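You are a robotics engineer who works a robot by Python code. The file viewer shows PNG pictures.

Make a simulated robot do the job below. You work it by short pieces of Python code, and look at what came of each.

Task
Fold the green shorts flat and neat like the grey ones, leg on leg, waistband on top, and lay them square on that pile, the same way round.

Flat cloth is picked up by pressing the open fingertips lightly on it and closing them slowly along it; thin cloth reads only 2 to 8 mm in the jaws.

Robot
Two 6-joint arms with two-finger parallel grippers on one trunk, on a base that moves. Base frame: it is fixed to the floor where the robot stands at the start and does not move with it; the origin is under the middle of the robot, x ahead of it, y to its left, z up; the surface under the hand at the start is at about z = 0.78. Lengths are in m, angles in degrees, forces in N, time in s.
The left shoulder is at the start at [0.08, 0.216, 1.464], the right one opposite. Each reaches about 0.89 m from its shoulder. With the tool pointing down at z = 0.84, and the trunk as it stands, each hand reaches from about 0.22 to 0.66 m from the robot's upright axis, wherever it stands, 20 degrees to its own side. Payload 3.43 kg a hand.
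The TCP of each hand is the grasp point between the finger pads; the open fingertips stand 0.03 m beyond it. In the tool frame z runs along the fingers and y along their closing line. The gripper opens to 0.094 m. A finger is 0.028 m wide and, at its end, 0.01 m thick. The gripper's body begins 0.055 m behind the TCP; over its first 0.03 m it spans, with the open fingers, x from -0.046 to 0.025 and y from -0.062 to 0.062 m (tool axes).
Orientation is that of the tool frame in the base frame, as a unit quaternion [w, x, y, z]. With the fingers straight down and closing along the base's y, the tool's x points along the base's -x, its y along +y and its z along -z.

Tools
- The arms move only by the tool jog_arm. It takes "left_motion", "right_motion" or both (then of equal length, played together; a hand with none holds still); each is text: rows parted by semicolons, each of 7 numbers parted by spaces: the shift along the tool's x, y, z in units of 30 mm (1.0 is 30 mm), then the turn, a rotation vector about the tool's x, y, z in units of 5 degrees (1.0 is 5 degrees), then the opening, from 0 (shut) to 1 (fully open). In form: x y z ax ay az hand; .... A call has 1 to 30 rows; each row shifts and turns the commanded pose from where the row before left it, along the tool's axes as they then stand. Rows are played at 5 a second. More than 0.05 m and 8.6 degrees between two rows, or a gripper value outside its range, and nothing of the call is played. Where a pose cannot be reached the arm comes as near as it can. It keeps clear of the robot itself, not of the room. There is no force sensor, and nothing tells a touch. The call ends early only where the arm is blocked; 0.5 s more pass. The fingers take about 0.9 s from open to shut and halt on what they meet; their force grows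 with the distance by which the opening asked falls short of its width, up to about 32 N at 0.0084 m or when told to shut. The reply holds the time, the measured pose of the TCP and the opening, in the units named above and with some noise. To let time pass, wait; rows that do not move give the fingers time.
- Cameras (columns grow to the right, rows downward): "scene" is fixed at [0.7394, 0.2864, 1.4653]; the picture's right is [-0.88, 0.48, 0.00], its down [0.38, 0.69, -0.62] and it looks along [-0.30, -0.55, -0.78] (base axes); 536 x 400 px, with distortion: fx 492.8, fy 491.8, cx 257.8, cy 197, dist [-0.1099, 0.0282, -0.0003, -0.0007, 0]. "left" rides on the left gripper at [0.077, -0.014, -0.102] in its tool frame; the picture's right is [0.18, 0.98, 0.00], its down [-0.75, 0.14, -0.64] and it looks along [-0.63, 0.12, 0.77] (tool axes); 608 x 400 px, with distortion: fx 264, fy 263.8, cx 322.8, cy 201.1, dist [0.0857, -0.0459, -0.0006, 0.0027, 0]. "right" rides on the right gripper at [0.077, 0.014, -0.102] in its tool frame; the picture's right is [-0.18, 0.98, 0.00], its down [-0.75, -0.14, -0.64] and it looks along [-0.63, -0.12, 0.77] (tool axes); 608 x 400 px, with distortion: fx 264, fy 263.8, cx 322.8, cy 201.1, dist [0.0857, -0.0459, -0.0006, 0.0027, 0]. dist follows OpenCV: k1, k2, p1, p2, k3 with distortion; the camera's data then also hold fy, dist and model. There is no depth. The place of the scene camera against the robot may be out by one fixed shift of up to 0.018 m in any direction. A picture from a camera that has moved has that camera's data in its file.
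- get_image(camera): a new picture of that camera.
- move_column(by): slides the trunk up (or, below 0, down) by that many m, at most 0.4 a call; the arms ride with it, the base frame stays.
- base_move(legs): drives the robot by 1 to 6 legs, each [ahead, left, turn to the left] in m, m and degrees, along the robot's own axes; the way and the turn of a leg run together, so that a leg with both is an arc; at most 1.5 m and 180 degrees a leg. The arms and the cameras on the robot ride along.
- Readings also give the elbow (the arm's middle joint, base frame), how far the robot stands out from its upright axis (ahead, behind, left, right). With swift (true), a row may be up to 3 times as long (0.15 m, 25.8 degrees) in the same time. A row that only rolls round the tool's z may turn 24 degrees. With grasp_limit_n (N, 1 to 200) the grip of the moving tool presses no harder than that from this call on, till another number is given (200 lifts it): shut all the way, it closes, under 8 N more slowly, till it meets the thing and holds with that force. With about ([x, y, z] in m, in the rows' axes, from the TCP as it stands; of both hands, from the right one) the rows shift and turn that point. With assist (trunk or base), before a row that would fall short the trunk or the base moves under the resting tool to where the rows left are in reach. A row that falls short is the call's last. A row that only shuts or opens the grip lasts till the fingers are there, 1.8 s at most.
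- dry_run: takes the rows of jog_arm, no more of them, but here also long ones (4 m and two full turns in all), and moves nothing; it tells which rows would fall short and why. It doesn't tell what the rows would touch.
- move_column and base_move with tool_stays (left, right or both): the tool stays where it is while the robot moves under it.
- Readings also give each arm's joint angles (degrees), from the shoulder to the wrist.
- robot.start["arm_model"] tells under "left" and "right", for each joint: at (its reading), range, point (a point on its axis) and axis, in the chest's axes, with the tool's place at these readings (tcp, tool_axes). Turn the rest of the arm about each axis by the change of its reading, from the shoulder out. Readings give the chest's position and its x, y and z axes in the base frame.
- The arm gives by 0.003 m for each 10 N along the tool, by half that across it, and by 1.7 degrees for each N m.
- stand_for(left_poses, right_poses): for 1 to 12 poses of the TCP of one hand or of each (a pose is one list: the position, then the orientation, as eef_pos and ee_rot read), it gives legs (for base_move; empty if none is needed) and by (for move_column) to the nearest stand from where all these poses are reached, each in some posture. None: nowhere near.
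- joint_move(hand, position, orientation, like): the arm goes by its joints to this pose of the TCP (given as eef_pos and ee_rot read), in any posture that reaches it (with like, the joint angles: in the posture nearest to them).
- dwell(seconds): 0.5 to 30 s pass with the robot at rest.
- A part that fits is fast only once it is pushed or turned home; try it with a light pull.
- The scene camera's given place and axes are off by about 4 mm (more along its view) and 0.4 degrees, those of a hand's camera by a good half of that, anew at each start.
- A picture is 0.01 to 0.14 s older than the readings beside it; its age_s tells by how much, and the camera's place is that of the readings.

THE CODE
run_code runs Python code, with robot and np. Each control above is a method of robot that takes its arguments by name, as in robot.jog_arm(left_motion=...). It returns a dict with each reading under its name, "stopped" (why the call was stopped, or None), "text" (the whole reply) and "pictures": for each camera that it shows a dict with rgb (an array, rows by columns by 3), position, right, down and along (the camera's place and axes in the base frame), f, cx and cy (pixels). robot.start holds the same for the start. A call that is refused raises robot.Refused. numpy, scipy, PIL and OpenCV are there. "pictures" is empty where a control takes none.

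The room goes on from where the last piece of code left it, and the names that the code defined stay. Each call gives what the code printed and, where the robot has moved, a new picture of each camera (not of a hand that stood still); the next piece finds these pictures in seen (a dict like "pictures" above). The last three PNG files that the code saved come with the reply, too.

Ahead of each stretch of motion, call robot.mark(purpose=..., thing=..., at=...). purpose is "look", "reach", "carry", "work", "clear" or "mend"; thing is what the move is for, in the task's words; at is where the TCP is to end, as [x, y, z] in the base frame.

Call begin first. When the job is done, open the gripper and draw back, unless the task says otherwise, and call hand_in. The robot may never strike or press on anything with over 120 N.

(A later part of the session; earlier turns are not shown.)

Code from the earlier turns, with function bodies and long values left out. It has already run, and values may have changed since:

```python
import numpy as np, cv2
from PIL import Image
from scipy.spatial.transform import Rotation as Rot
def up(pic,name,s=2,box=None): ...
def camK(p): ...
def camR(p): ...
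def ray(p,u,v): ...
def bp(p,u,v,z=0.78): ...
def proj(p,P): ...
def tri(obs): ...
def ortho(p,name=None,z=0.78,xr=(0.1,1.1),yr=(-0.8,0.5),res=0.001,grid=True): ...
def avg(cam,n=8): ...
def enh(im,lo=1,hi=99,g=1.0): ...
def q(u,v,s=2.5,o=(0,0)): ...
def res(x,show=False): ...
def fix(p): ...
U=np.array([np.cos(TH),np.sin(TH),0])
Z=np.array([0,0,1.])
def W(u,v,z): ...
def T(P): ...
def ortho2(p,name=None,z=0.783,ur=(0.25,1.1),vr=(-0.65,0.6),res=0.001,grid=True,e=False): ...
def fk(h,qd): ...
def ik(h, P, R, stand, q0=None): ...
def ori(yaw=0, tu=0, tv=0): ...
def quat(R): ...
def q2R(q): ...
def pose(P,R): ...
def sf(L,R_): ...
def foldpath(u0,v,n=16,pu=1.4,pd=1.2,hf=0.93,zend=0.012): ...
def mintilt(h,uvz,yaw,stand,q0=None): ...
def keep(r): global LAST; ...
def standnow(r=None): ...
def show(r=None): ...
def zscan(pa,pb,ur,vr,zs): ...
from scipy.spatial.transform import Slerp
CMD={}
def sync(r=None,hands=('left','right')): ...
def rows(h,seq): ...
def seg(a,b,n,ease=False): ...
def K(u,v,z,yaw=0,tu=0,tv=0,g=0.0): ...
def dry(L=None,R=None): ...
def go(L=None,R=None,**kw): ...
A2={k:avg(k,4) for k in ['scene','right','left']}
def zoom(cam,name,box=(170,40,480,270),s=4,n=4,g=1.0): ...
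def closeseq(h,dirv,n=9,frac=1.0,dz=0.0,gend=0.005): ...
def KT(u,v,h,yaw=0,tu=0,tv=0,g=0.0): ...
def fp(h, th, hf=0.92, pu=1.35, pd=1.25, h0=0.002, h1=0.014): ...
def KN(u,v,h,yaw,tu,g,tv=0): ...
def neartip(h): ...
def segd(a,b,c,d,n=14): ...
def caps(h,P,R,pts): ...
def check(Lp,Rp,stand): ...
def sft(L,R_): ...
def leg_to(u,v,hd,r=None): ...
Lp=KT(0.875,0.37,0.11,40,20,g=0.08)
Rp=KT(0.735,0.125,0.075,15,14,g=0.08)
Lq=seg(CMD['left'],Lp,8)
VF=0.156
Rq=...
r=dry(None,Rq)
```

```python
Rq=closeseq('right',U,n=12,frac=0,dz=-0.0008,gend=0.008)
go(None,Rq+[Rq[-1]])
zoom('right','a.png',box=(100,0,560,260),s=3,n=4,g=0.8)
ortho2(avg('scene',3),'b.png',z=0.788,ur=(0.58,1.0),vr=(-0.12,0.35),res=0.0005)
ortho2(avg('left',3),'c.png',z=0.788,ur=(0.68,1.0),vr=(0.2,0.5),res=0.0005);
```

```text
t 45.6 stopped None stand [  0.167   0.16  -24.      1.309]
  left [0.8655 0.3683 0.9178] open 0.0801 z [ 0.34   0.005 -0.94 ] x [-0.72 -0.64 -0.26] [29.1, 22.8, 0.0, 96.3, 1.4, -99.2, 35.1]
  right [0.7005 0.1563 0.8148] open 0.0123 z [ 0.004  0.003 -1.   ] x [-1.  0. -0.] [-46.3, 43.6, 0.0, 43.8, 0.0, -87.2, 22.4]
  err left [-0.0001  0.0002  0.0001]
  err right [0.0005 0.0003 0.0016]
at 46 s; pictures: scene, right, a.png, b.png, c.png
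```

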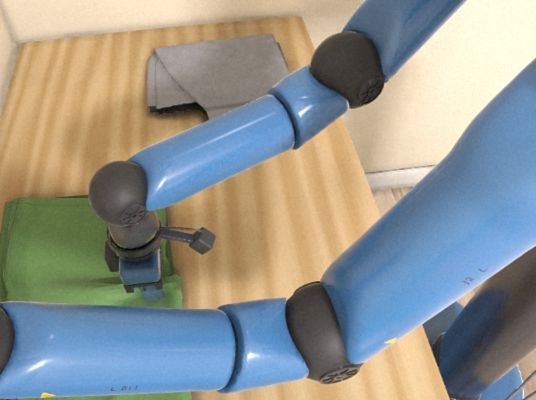

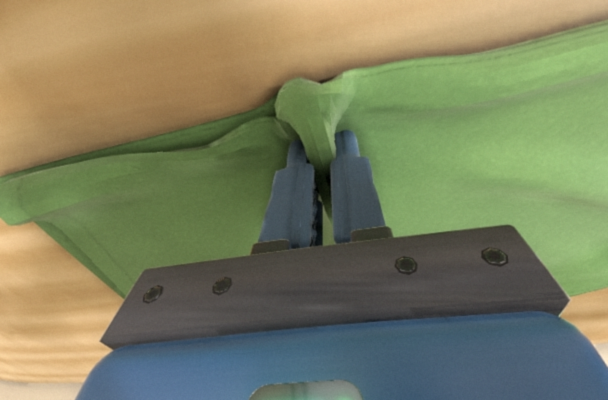

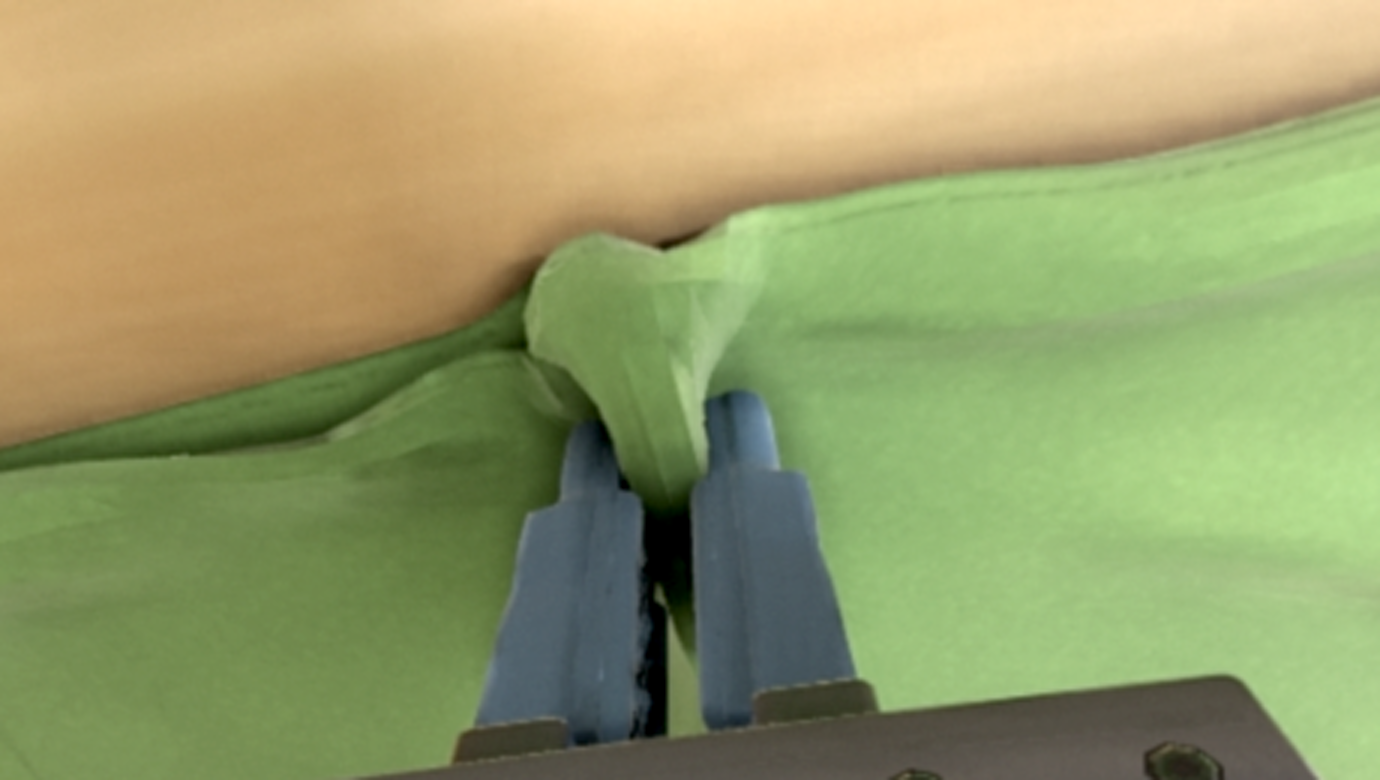

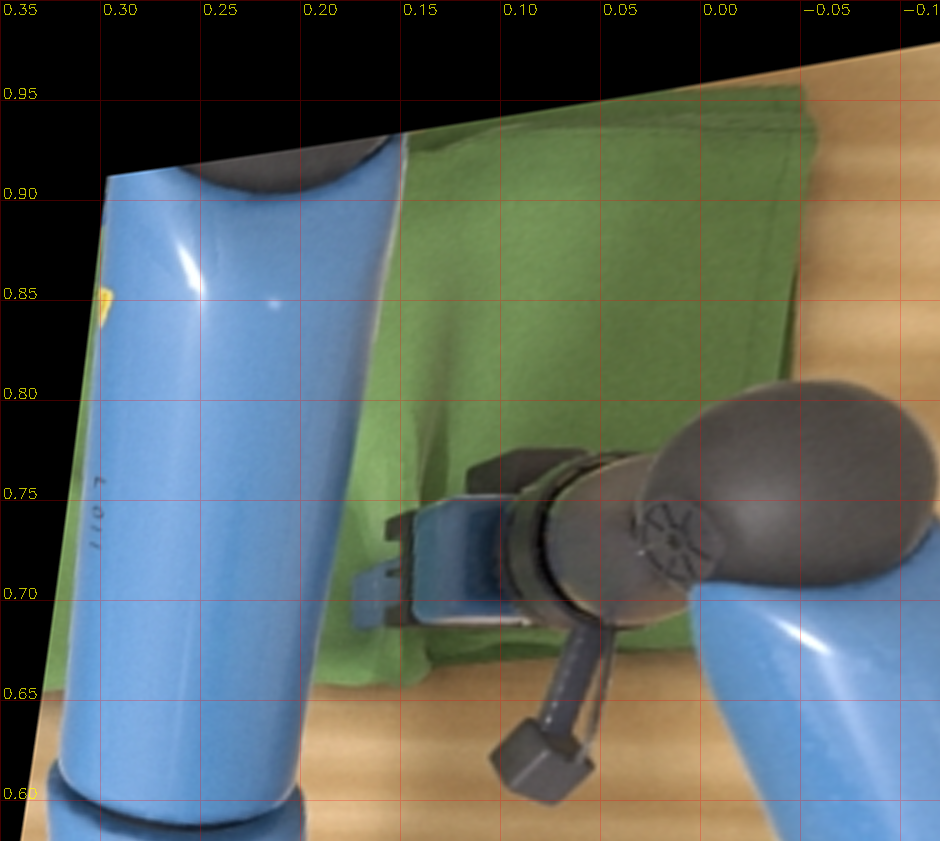

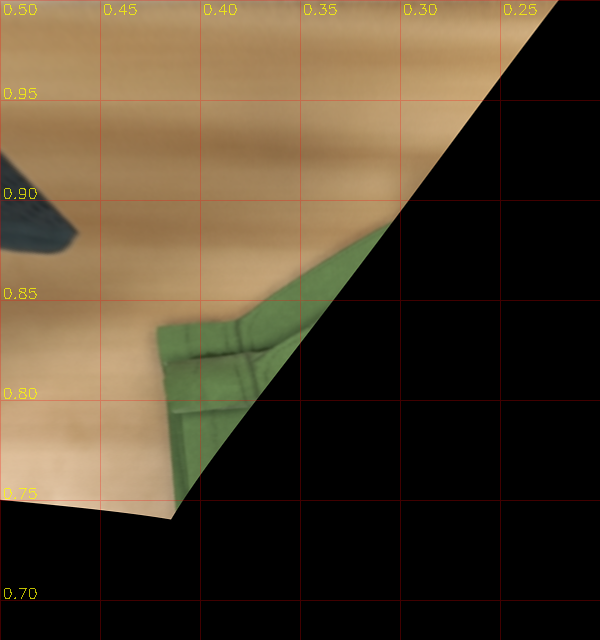

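```python
Rl=KT(0.70,VF+0.002,0.016,0,14,24)
Rq=[KT(0.70,VF,0.009,0,2,3)];Rq+=seg(Rq[-1],Rl,4);
Lq=seg(CMD['left'],KT(0.888,VF,0.04,0,0,g=0.08),9,True)+[KT(0.888,VF,0.02,g=0.08),KT(0.888,VF,0.009,g=0.08),KT(0.888,VF,0.0035,g=0.08)]
Rq+=[Rl]*(len(Lq)-len(Rq))
print([check(a,b,standnow())[:2] for a,b in zip(Lq,Rq)])
r=dry(Lq,Rq)
if 'every row' in r['text']:
    robot.mark(purpose='reach',thing='green shorts',at=list(Lq[-1][0]))
    go(Lq,Rq)
    zoom('left','a.png',box=(100,0,560,260),s=3,n=4,g=0.8);zoom('right','b.png',box=(0,0,608,260),s=2.3,n=4,g=0.8)
```

```text
[(np.True_, np.float64(0.108)), (np.True_, np.float64(0.112)), (np.True_, np.float64(0.104)), (np.True_, np.float64(0.094)), (np.True_, np.float64(0.085)), (np.True_, np.float64(0.071)), (np.True_, np.float64(0.061)), (np.True_, np.float64(0.056)), (np.True_, np.float64(0.055)), (np.True_, np.float64(0.05)), (np.True_, np.float64(0.048)), (np.True_, np.float64(0.047))]
every row is in reach
t 48.4 stopped None stand [  0.167   0.159 -24.      1.309]
  left [0.8876 0.1561 0.8152] open 0.0798 z [ 0.004 -0.001 -1.   ] x [-1.  0. -0.] [7.2, 41.5, 0.0, 47.6, 0.0, -89.0, 16.8]
  right [0.6923 0.1461 0.8232] open 0.012 z [ 0.244  0.391 -0.888] x [-0.97  0.1  -0.22] [-39.3, 25.4, 0.0, 72.6, 18.7, -77.8, 17.4]
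  err left [-0.0004  0.0001  0.0017]
  err right [-0.0005 -0.0001  0.0006]
at 48 s; pictures: scene, right, left, a.png, b.png
```

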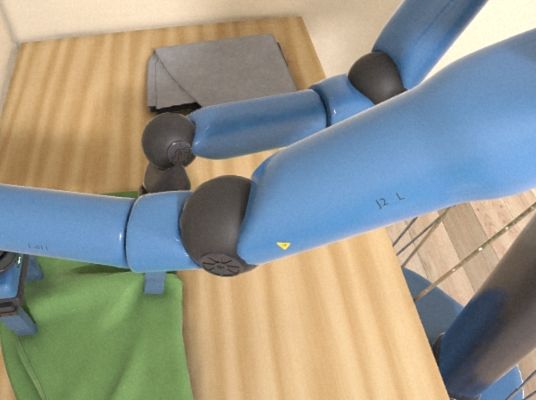

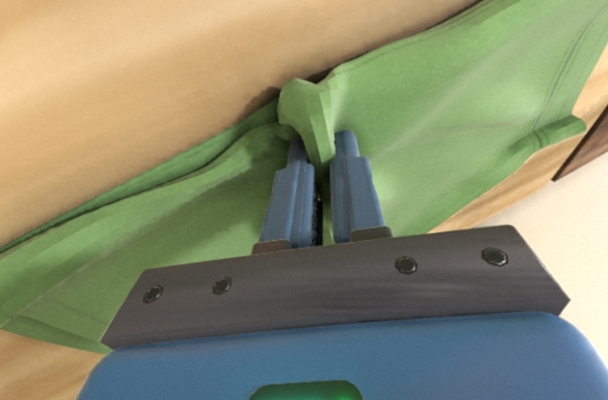

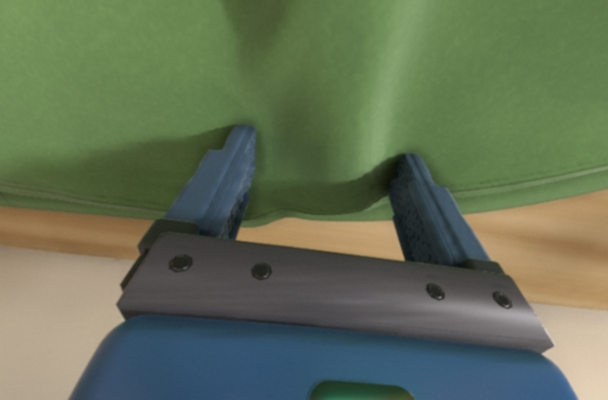

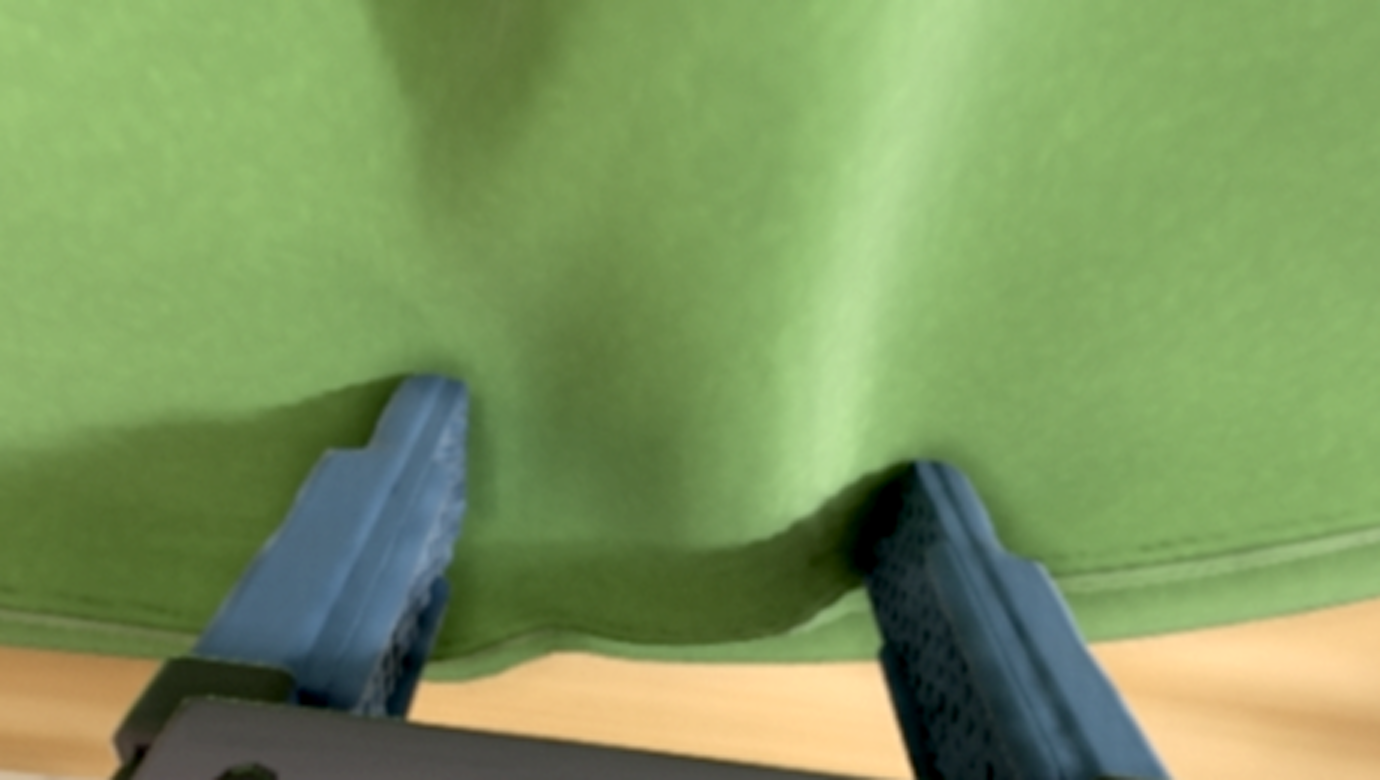

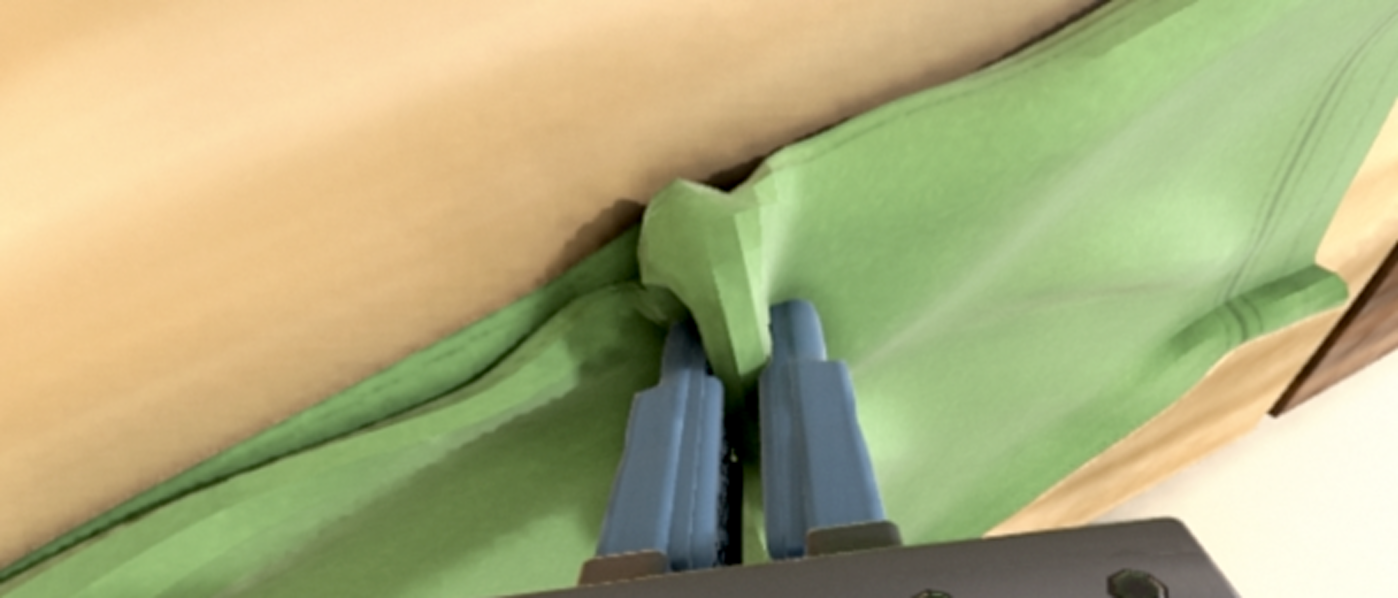

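```python
Lq=closeseq('left',U,n=12,frac=0,dz=-0.0008,gend=0.008)
go(Lq+[Lq[-1]],None)
zoom('left','a.png',box=(100,0,560,260),s=3,n=4,g=0.8);zoom('right','b.png',box=(0,0,608,260),s=2.3,n=4,g=0.8)
ortho2(avg('scene',3),'c.png',z=0.788,ur=(0.58,1.0),vr=(-0.12,0.35),res=0.0005);
```

```text
t 54.1 stopped None stand [  0.167   0.16  -24.      1.309]
  left [0.8882 0.1565 0.8149] open 0.0144 z [ 0.    -0.002 -1.   ] x [-1.  0. -0.] [7.3, 41.7, 0.0, 47.1, 0.1, -88.8, 16.6]
  right [0.6921 0.146  0.8233] open 0.012 z [ 0.244  0.391 -0.888] x [-0.97  0.1  -0.22] [-39.3, 25.4, 0.0, 72.7, 18.7, -77.8, 17.4]
  err left [0.0002 0.0005 0.0022]
  err right [-0.0006 -0.0001  0.0007]
at 54 s; pictures: scene, left, a.png, b.png, c.png
```

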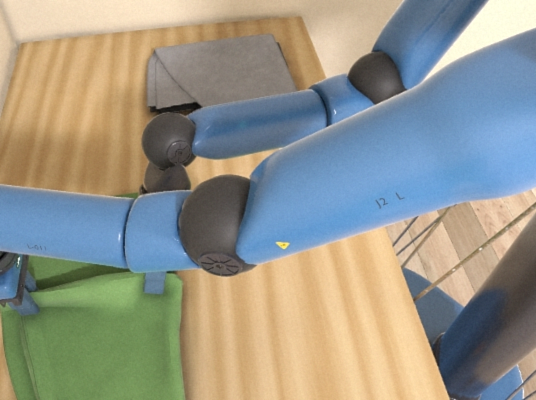

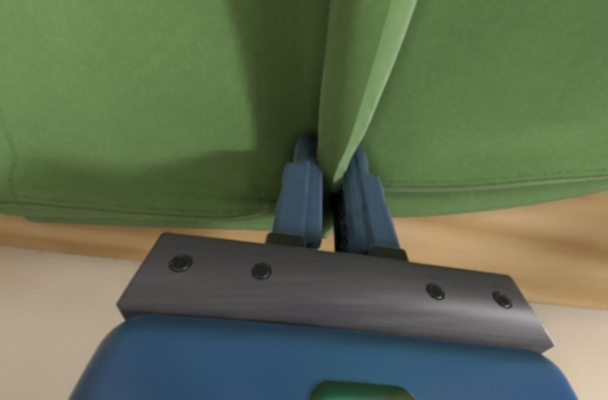

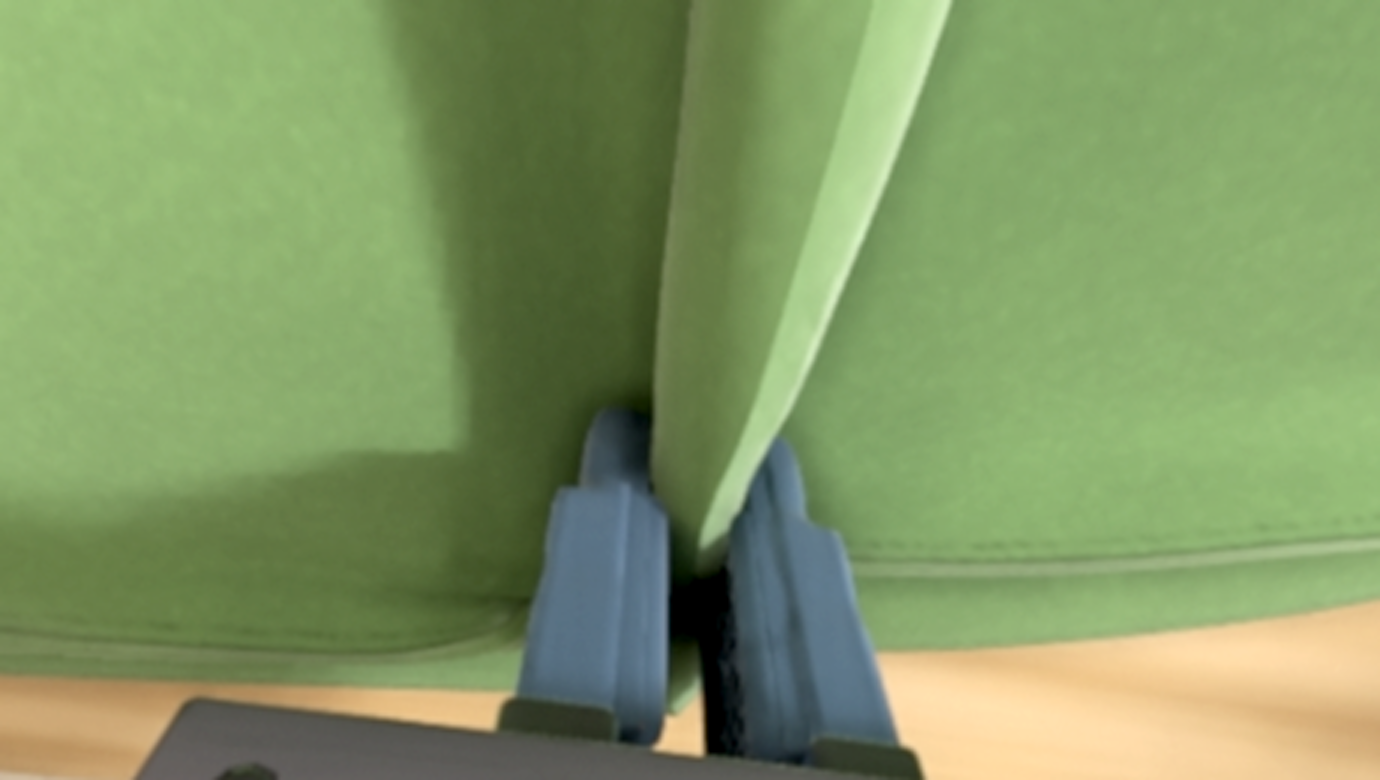

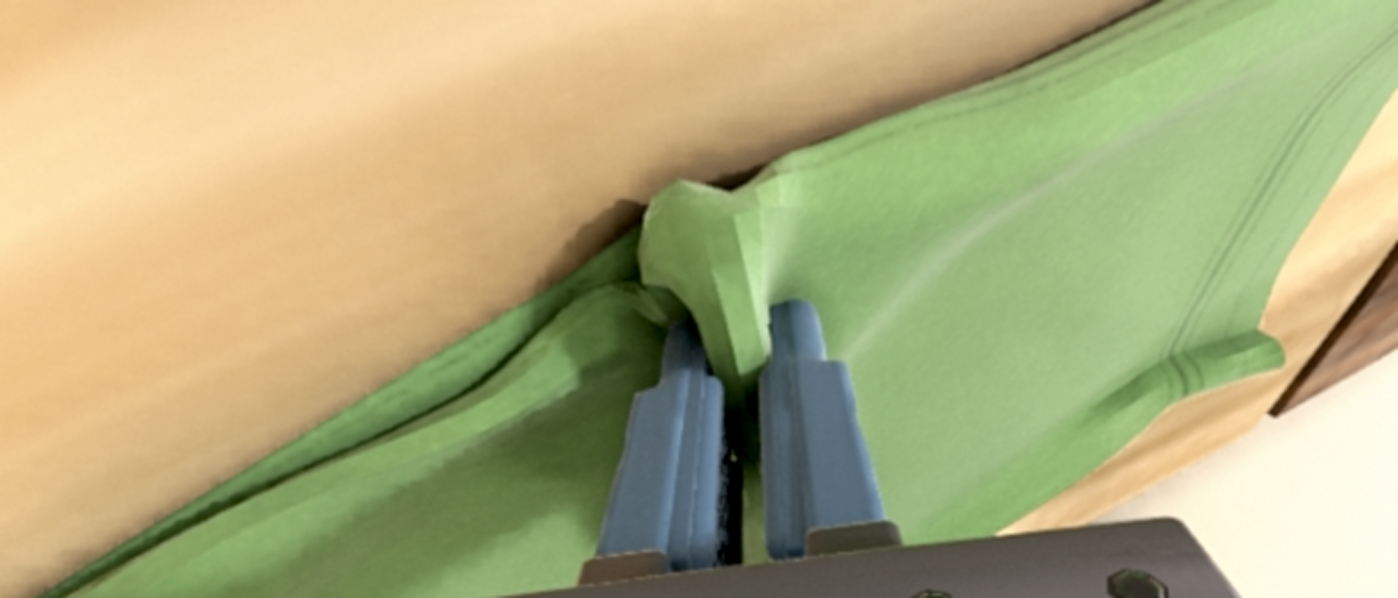

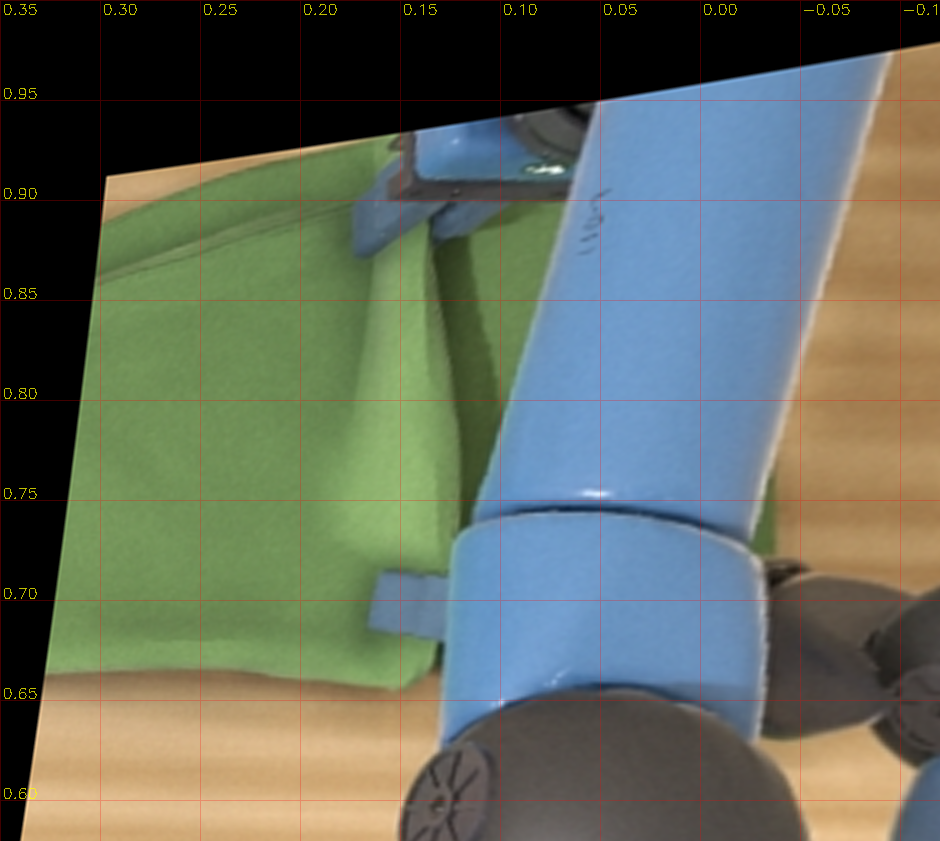

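```python
robot.mark(purpose='carry',thing='green shorts',at=list(W(0.888,VF,1.005)))
r=keep(robot.move_column(by=0.06));show();sync()
zoom('left','a.png',box=(0,0,608,260),s=2.3,n=3,g=0.8);zoom('right','b.png',box=(0,0,608,260),s=2.3,n=3,g=0.8);
```

```text
t 55.4 stopped None stand [  0.167   0.159 -24.      1.369]
  left [0.8878 0.1566 0.8714] open 0.0141 z [-0.002 -0.002 -1.   ] x [-1.  0.  0.] [7.3, 41.6, 0.0, 46.9, 0.1, -88.5, 16.6]
  right [0.6929 0.146  0.8824] open 0.012 z [ 0.244  0.391 -0.888] x [-0.97  0.1  -0.22] [-39.4, 25.4, 0.0, 72.6, 18.7, -77.7, 17.4]
at 55 s; pictures: scene, right, left, a.png, b.png
```

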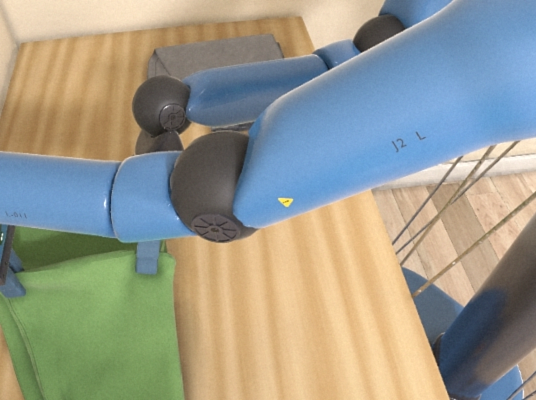

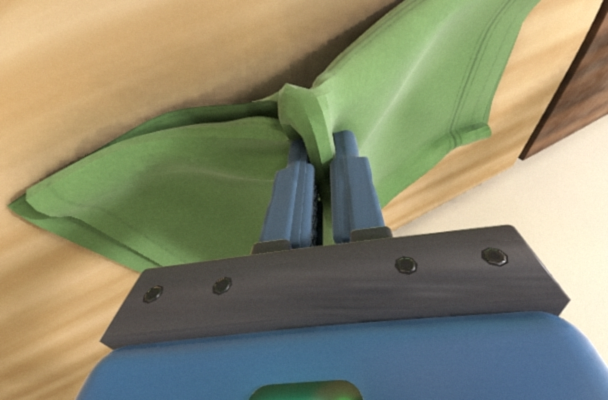

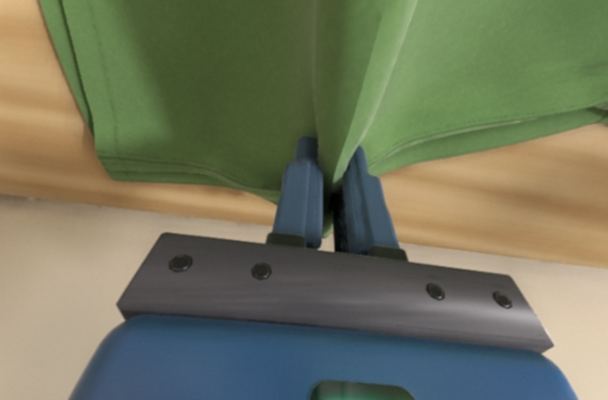

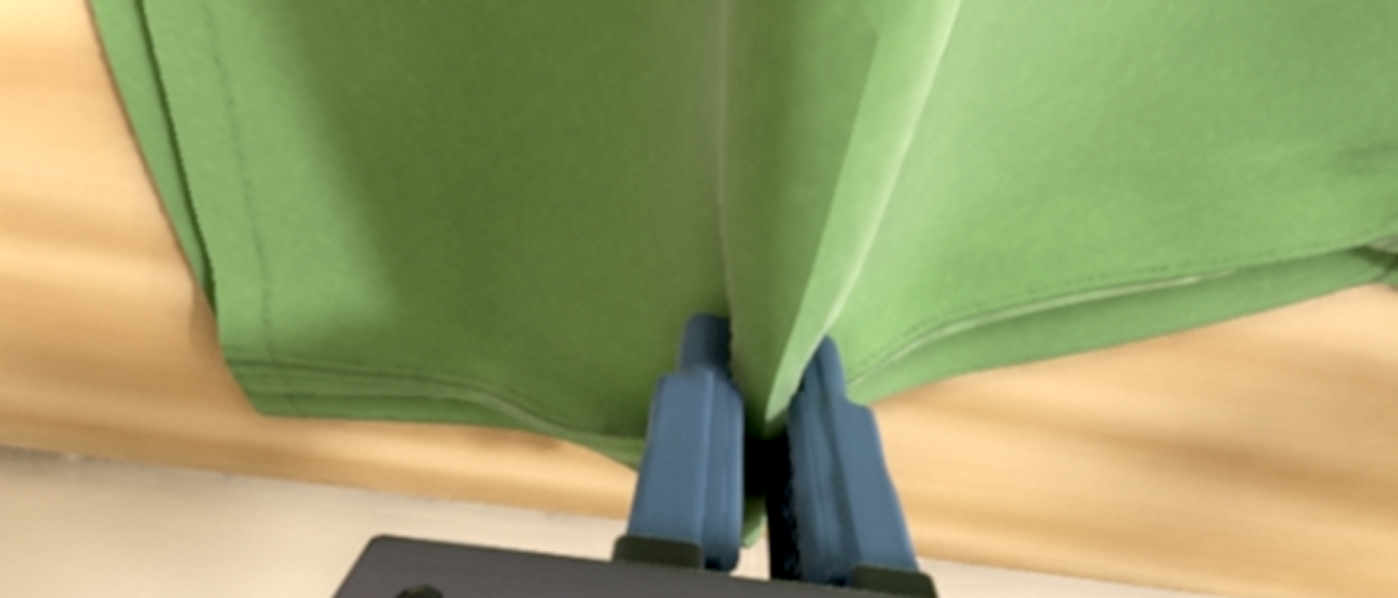

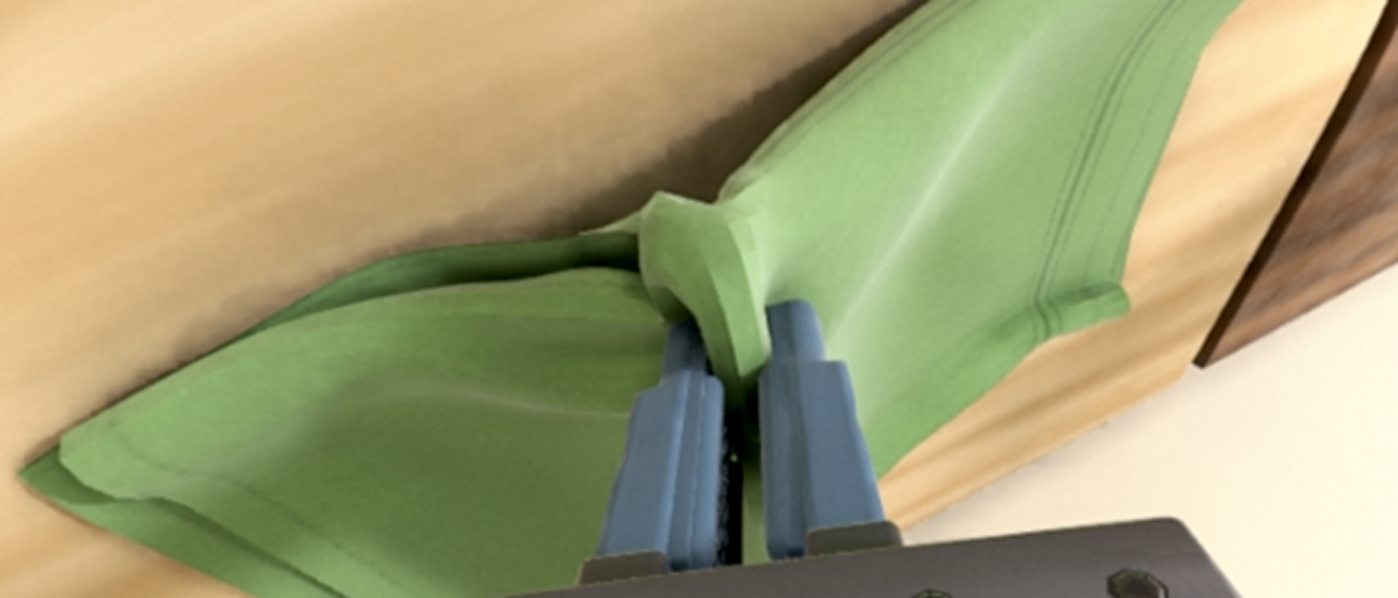

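```python
scn=fix(A2['scene'])
im=A2['scene']['rgb'][20:150,130:330];Image.fromarray(cv2.resize(enh(im,g=0.7),None,fx=7,fy=7,interpolation=cv2.INTER_LANCZOS4)).save('a.png')
ortho2(A2['scene'],'b.png',z=0.805,ur=(0.33,0.78),vr=(-0.55,-0.1),res=0.0005)
def fik(h,P,R,stand):
    a=np.radians(stand[2]);c,s=np.cos(a),np.sin(a);sy=0.2157*(1 if h=='left' else -1)
    sh=np.array([stand[0]+0.0797*c-sy*s,stand[1]+0.0797*s+sy*c,stand[3]])
    z=T(R[:,2]);w=T(P)-0.205*z;d=w-sh;r=np.hypot(d[0],d[1]);e=np.array([d[0]/r,d[1]/r,0]);D=np.linalg.norm(d)
    l1,l2=0.364,0.3197
    if D>0.676 or D<0.24: return None
    el=np.arctan2(d[2],r)-np.arccos((l1*l1+D*D-l2*l2)/(2*l1*D));E=sh+l1*(e*np.cos(el)+Z*np.sin(el))
    f=w-E;fe=np.arctan2(f[2],f@e)+np.radians(6.65);ax=e*np.cos(fe)+Z*np.sin(fe)
    pitch=np.degrees(np.arccos(ax@z))
    if pitch>111: return None
    return [sh,sh,sh,E,w-0.216*ax,w],pitch,D
def clr(Lp,Rp,fl,fr):
    return min(segd(a,b,c_,d,8)-r1-r2 for a,b,r1 in caps('left',Lp[0],Lp[1],fl[0])[1:] for c_,d,r2 in caps('right',Rp[0],Rp[1],fr[0])[2:])
PA=3.7;pa=np.radians(PA);UP=np.array([np.cos(pa),np.sin(pa)]);VP=np.array([-np.sin(pa),np.cos(pa)])
def KP(a,b,h,tu=0,tv=0,g=0.0,yaw=0):
    uv=UP*a+VP*b;return KT(uv[0],uv[1],h,PA+yaw,tu,tv,g)
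for nm,(u_,v_,z_) in dict(waist_near=(305,109,.801),fold_near=(272,34.5,.8105),fold_far=(155,48,.8105),waist_far=(210,122.5,.801),hem_far=(147,106,.795),hem_far2=(156,108.3,.797)).items():
    t=T(bp(scn,u_,v_,z_));print(nm,t.round(3),'pile frame',round(t[:2]@UP,3),round(t[:2]@VP,3))
AR,AL=0.421,0.609
WP=[(-0.19,0.28),(-0.30,0.19),(-0.452,0.045)]
out=[]
for ub in [0.0,0.05,0.1,0.15]:
  for vb in [-0.2,-0.15,-0.1,-0.05,0.0,0.05]:
    for hd in [-25,-35,-45,-55,-65]:
      for cz in [(1.5,1.5),(1.5,1.42)]:
        tot=0;det=[]
        for k,(b,h) in enumerate(WP):
            st=(ub,vb,hd,cz[0] if k==0 else cz[1]);best=None
            Ls=[(abs(tu)+0.6*max(0,-tv),tu,tv,KP(AL,b,h,tu,tv)) for tu in (0,8,16,24) for tv in (0,-10,-20)]
            Rs=[(abs(tu)+0.1*tv,tu,tv,KP(AR,b,h,tu,tv)) for tu in (0,8,16,24) for tv in ((0,12,24) if k<2 else (0,8))]
            Ls=[(x,fik('left',*x[3][:2],st)) for x in Ls];Ls=sorted([x for x in Ls if x[1]],key=lambda x:x[0][0])[:2]
            Rs=[(x,fik('right',*x[3][:2],st)) for x in Rs];Rs=[x for x in Rs if x[1]]
            for cst,l,r_ in sorted([(l[0][0]+r_[0][0],l,r_) for l in Ls for r_ in Rs],key=lambda x:x[0])[:8]:
                if clr(l[0][3],r_[0][3],l[1],r_[1])>0.025: best=(cst,l[0][1:3],r_[0][1:3]);break
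            if best is None: tot=None;break
            tot+=best[0]*(2 if k==2 else 1);det.append(best[1:])
        if tot is not None: out.append((round(tot,1),ub,vb,hd,cz,det))
for o in sorted(out,key=lambda x:x[0])[:14]: print(o)
```

```text
waist_near [ 0.393 -0.191  0.801] pile frame 0.38 -0.216
fold_near [ 0.416 -0.444  0.81 ] pile frame 0.386 -0.469
fold_far [ 0.682 -0.433  0.81 ] pile frame 0.653 -0.476
waist_far [ 0.582 -0.18   0.801] pile frame 0.569 -0.217
hem_far [ 0.703 -0.255  0.795] pile frame 0.685 -0.3
hem_far2 [ 0.685 -0.243  0.797] pile frame 0.668 -0.287
(29.2, 0.15, -0.15, -35, (1.5, 1.5), [((8, -20), (8, 12)), ((0, 0), (0, 0)), ((0, 0), (0, 0))])
(30.4, 0.15, -0.15, -45, (1.5, 1.5), [((8, -20), (8, 24)), ((0, 0), (0, 0)), ((0, 0), (0, 0))])
(30.4, 0.15, -0.1, -45, (1.5, 1.5), [((8, -20), (8, 24)), ((0, 0), (0, 0)), ((0, 0), (0, 0))])
(30.4, 0.15, -0.1, -55, (1.5, 1.5), [((8, -20), (8, 24)), ((0, 0), (0, 0)), ((0, 0), (0, 0))])
(30.4, 0.15, -0.05, -55, (1.5, 1.5), [((8, -20), (8, 24)), ((0, 0), (0, 0)), ((0, 0), (0, 0))])
(30.4, 0.15, -0.05, -65, (1.5, 1.5), [((8, -20), (8, 24)), ((0, 0), (0, 0)), ((0, 0), (0, 0))])
(34.4, 0.0, -0.15, -45, (1.5, 1.42), [((8, -20), (0, 24)), ((0, -20), (0, 0)), ((0, 0), (0, 0))])
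(34.4, 0.15, -0.15, -25, (1.5, 1.5), [((8, -20), (0, 24)), ((0, 0), (0, 0)), ((0, -10), (0, 0))])
(35.6, 0.1, -0.15, -35, (1.5, 1.5), [((8, -20), (0, 24)), ((0, 0), (0, 12)), ((0, -10), (0, 0))])
(36.8, 0.05, -0.05, -55, (1.5, 1.42), [((8, -20), (0, 24)), ((0, -20), (0, 24)), ((0, 0), (0, 0))])
(41.2, 0.1, -0.1, -45, (1.5, 1.5), [((8, -20), (8, 12)), ((0, 0), (0, 0)), ((0, -10), (0, 0))])
(41.6, 0.0, -0.15, -35, (1.5, 1.42), [((8, -20), (0, 24)), ((0, -10), (0, 12)), ((0, -10), (0, 0))])
(41.6, 0.0, -0.1, -45, (1.5, 1.42), [((8, -20), (0, 24)), ((0, -10), (0, 12)), ((0, -10), (0, 0))])
(42.4, 0.05, -0.1, -45, (1.5, 1.42), [((8, -20), (0, 24)), ((0, -20), (8, 0)), ((0, 0), (0, 0))])
at 55 s; pictures: a.png, b.png
```

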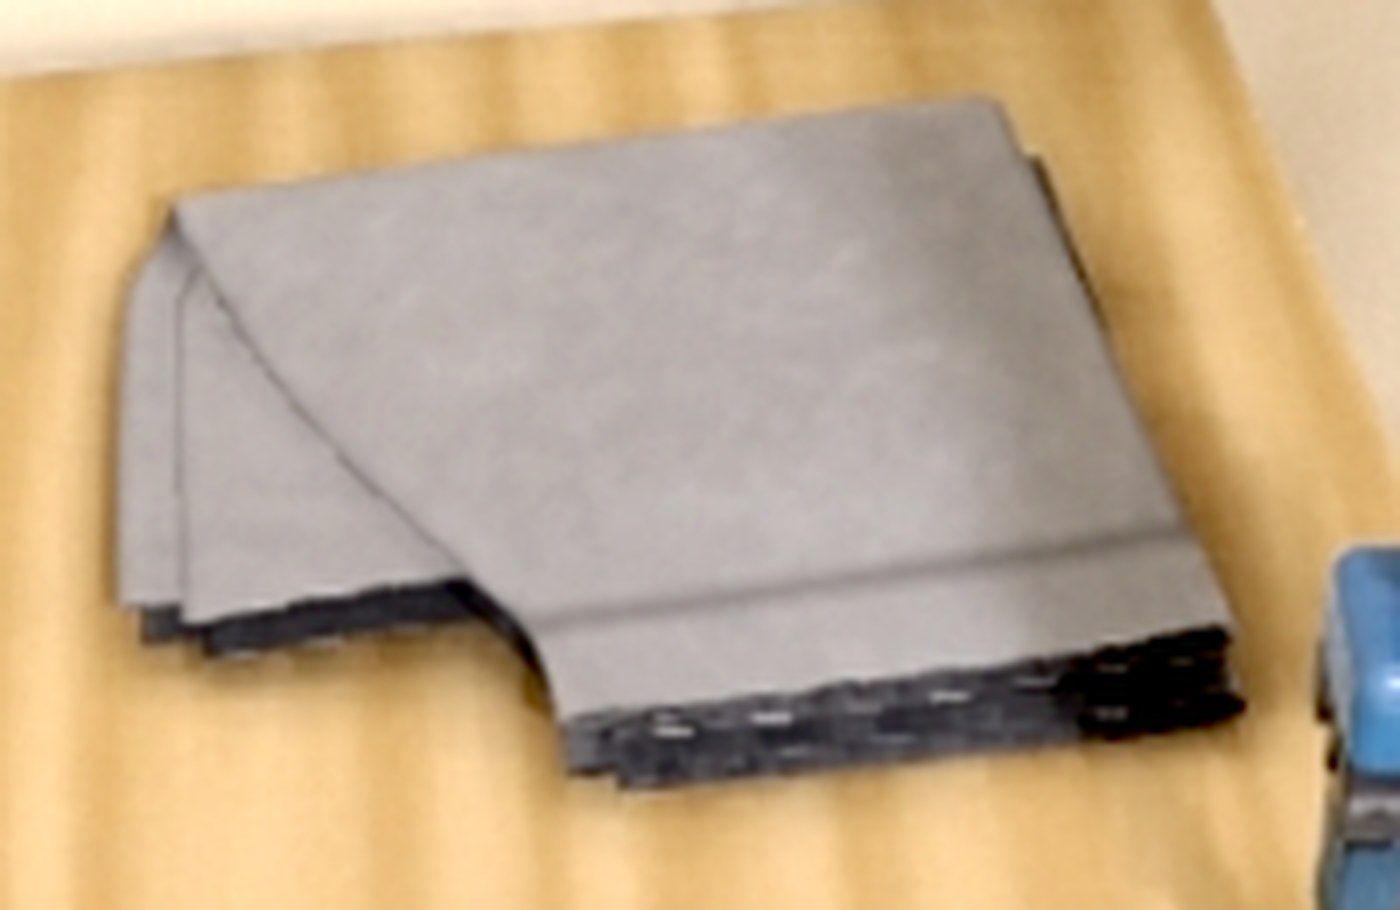

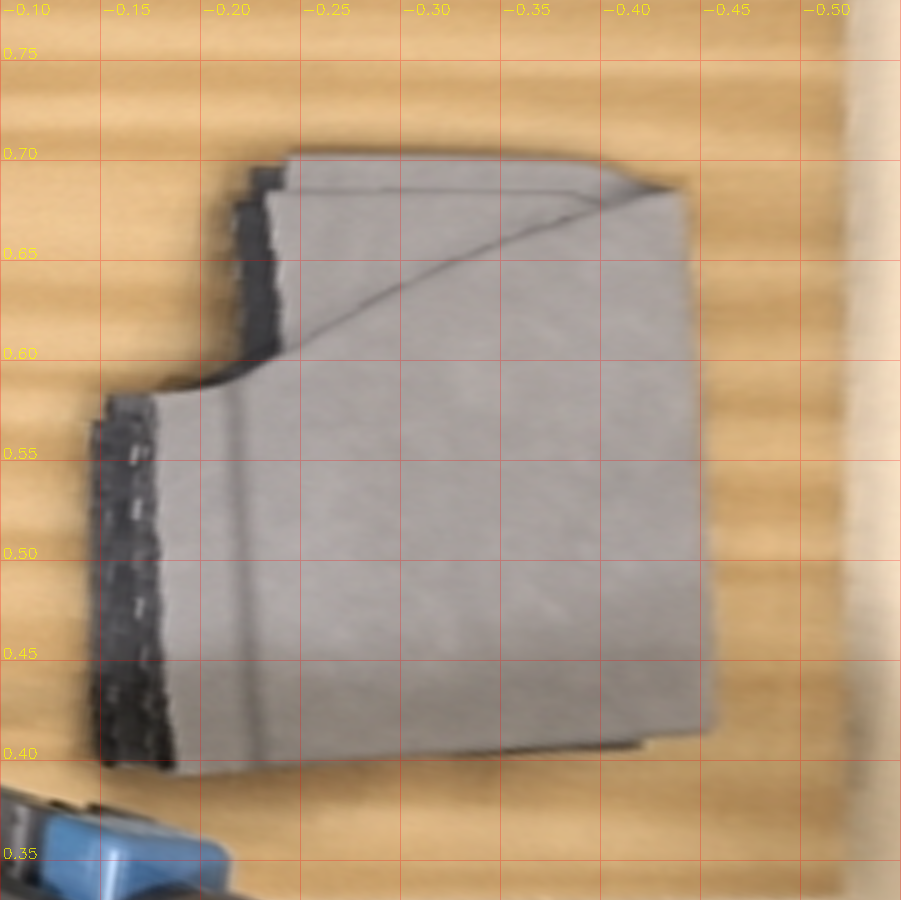

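```python
robot.mark(purpose='carry',thing='green shorts',at=list(W(0.888,VF,1.005)))
r=keep(robot.move_column(by=0.134));show();sync()
ST1=(0.15,-0.12,-41,1.503)
def remap(p,sa,sb):
    Ra=Rot.from_euler('z',np.radians(sb[2]-sa[2])).as_matrix()
    return (Ra@(p[0]-W(sa[0],sa[1],0))+W(sb[0],sb[1],0),Ra@p[1],p[2])
L0=KP(AL,-0.185,0.28,10,-18);R0=KP(AR,-0.185,0.28,10,20)
print(check(L0,R0,ST1)[:4])
st=standnow();Lp=remap(L0,ST1,st);Rp=remap(R0,ST1,st);print(T(Lp[0]),T(Rp[0]))
def tipseg(a,b,ss,sz):
    sl=Slerp([0,1],Rot.from_matrix([a[1],b[1]]));ta=a[0]+0.03*a[1][:,2];tb=b[0]+0.03*b[1][:,2];o=[]
    for s,z in zip(ss,sz):
        R=sl(z).as_matrix();t=ta+(tb-ta)*np.array([s,s,z]);o.append((t-0.03*R[:,2],R,b[2]))
    return o
x=np.linspace(0,1,17)[1:];ss=3*x**2-2*x**3;sz=np.sin(np.minimum(x*1.7,1)*np.pi/2)
Lq=tipseg(CMD['left'],Lp,ss,sz);Rq=tipseg(CMD['right'],Rp,ss,sz)
print([(bool(c[0]),float(c[1]),float(c[2][5]),float(c[3][5])) for c in [check(a,b,st) for a,b in zip(Lq,Rq)]])
dry(Lq,Rq);
```

```text
t 57.6 stopped None stand [  0.167   0.159 -24.      1.502]
  left [0.8885 0.1563 1.0051] open 0.0075 z [-0.003  0.004 -1.   ] x [-1.  0.  0.] [7.2, 41.8, 0.0, 46.5, -0.2, -88.4, 16.7]
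  right [0.6931 0.1463 1.0155] open 0.012 z [ 0.244  0.391 -0.888] x [-0.97  0.1  -0.22] [-39.4, 25.4, 0.0, 72.5, 18.6, -77.6, 17.4]
(np.True_, np.float64(0.045), array([  25.,  -14.,    0.,  136.,   15., -107.,   27.]), array([ -58.,    2.,    0.,  120.,   16., -105.,   22.]))
[0.6162527  0.2797729  1.08809823] [0.44601281 0.19492569 1.0877625 ]
[(True, 0.036, -91.0, -81.0), (True, 0.029, -94.0, -85.0), (True, 0.024, -96.0, -89.0), (True, 0.023, -98.0, -92.0), (True, 0.024, -100.0, -96.0), (True, 0.026, -102.0, -99.0), (True, 0.03, -103.0, -101.0), (True, 0.033, -104.0, -103.0), (True, 0.036, -105.0, -105.0), (True, 0.039, -106.0, -105.0), (True, 0.041, -106.0, -105.0), (True, 0.043, -107.0, -105.0), (True, 0.044, -107.0, -105.0), (True, 0.044, -107.0, -105.0), (True, 0.044, -107.0, -105.0), (True, 0.044, -107.0, -105.0)]
right hand would fall short: row 15 (row 15: the arm would meet the robot's body; short by 0.003 m and 0.0 degrees; no clear posture reaches the last pose from here; it does with the base 0.0 m ahead and 0.1 to the left; it does with the tool turned by [10.0, 9.0, 6.0] degrees about the base axes; with assist the robot looks for a place from which the rows are in reach)
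at 58 s; pictures: scene, right, left
```

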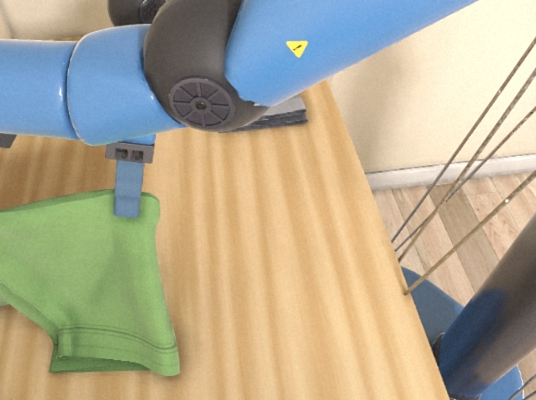

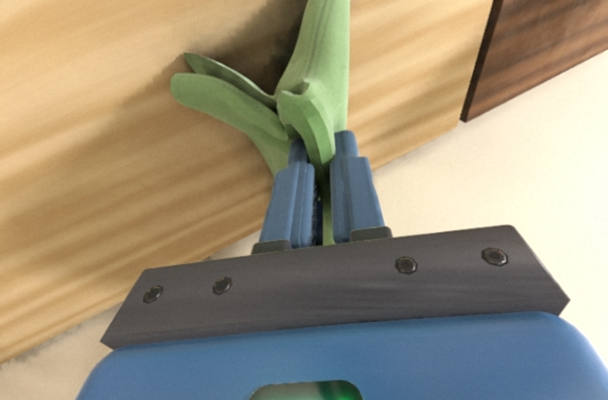

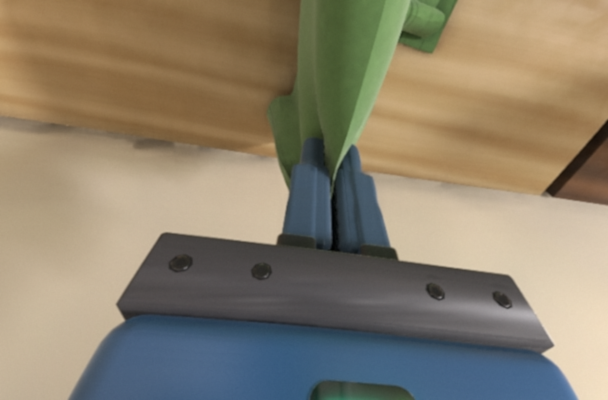

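```python
zoom('left','a.png',box=(200,0,500,240),s=4,n=2,g=0.8);zoom('right','b.png',box=(130,0,430,240),s=4,n=2,g=0.8)
zoom('scene','c.png',box=(0,140,260,400),s=4,n=2,g=0.8);
r=keep(robot.get_image(camera='left'));print(r['text'])
```

```text
taken
at 58 s; pictures: a.png, b.png, c.png
```

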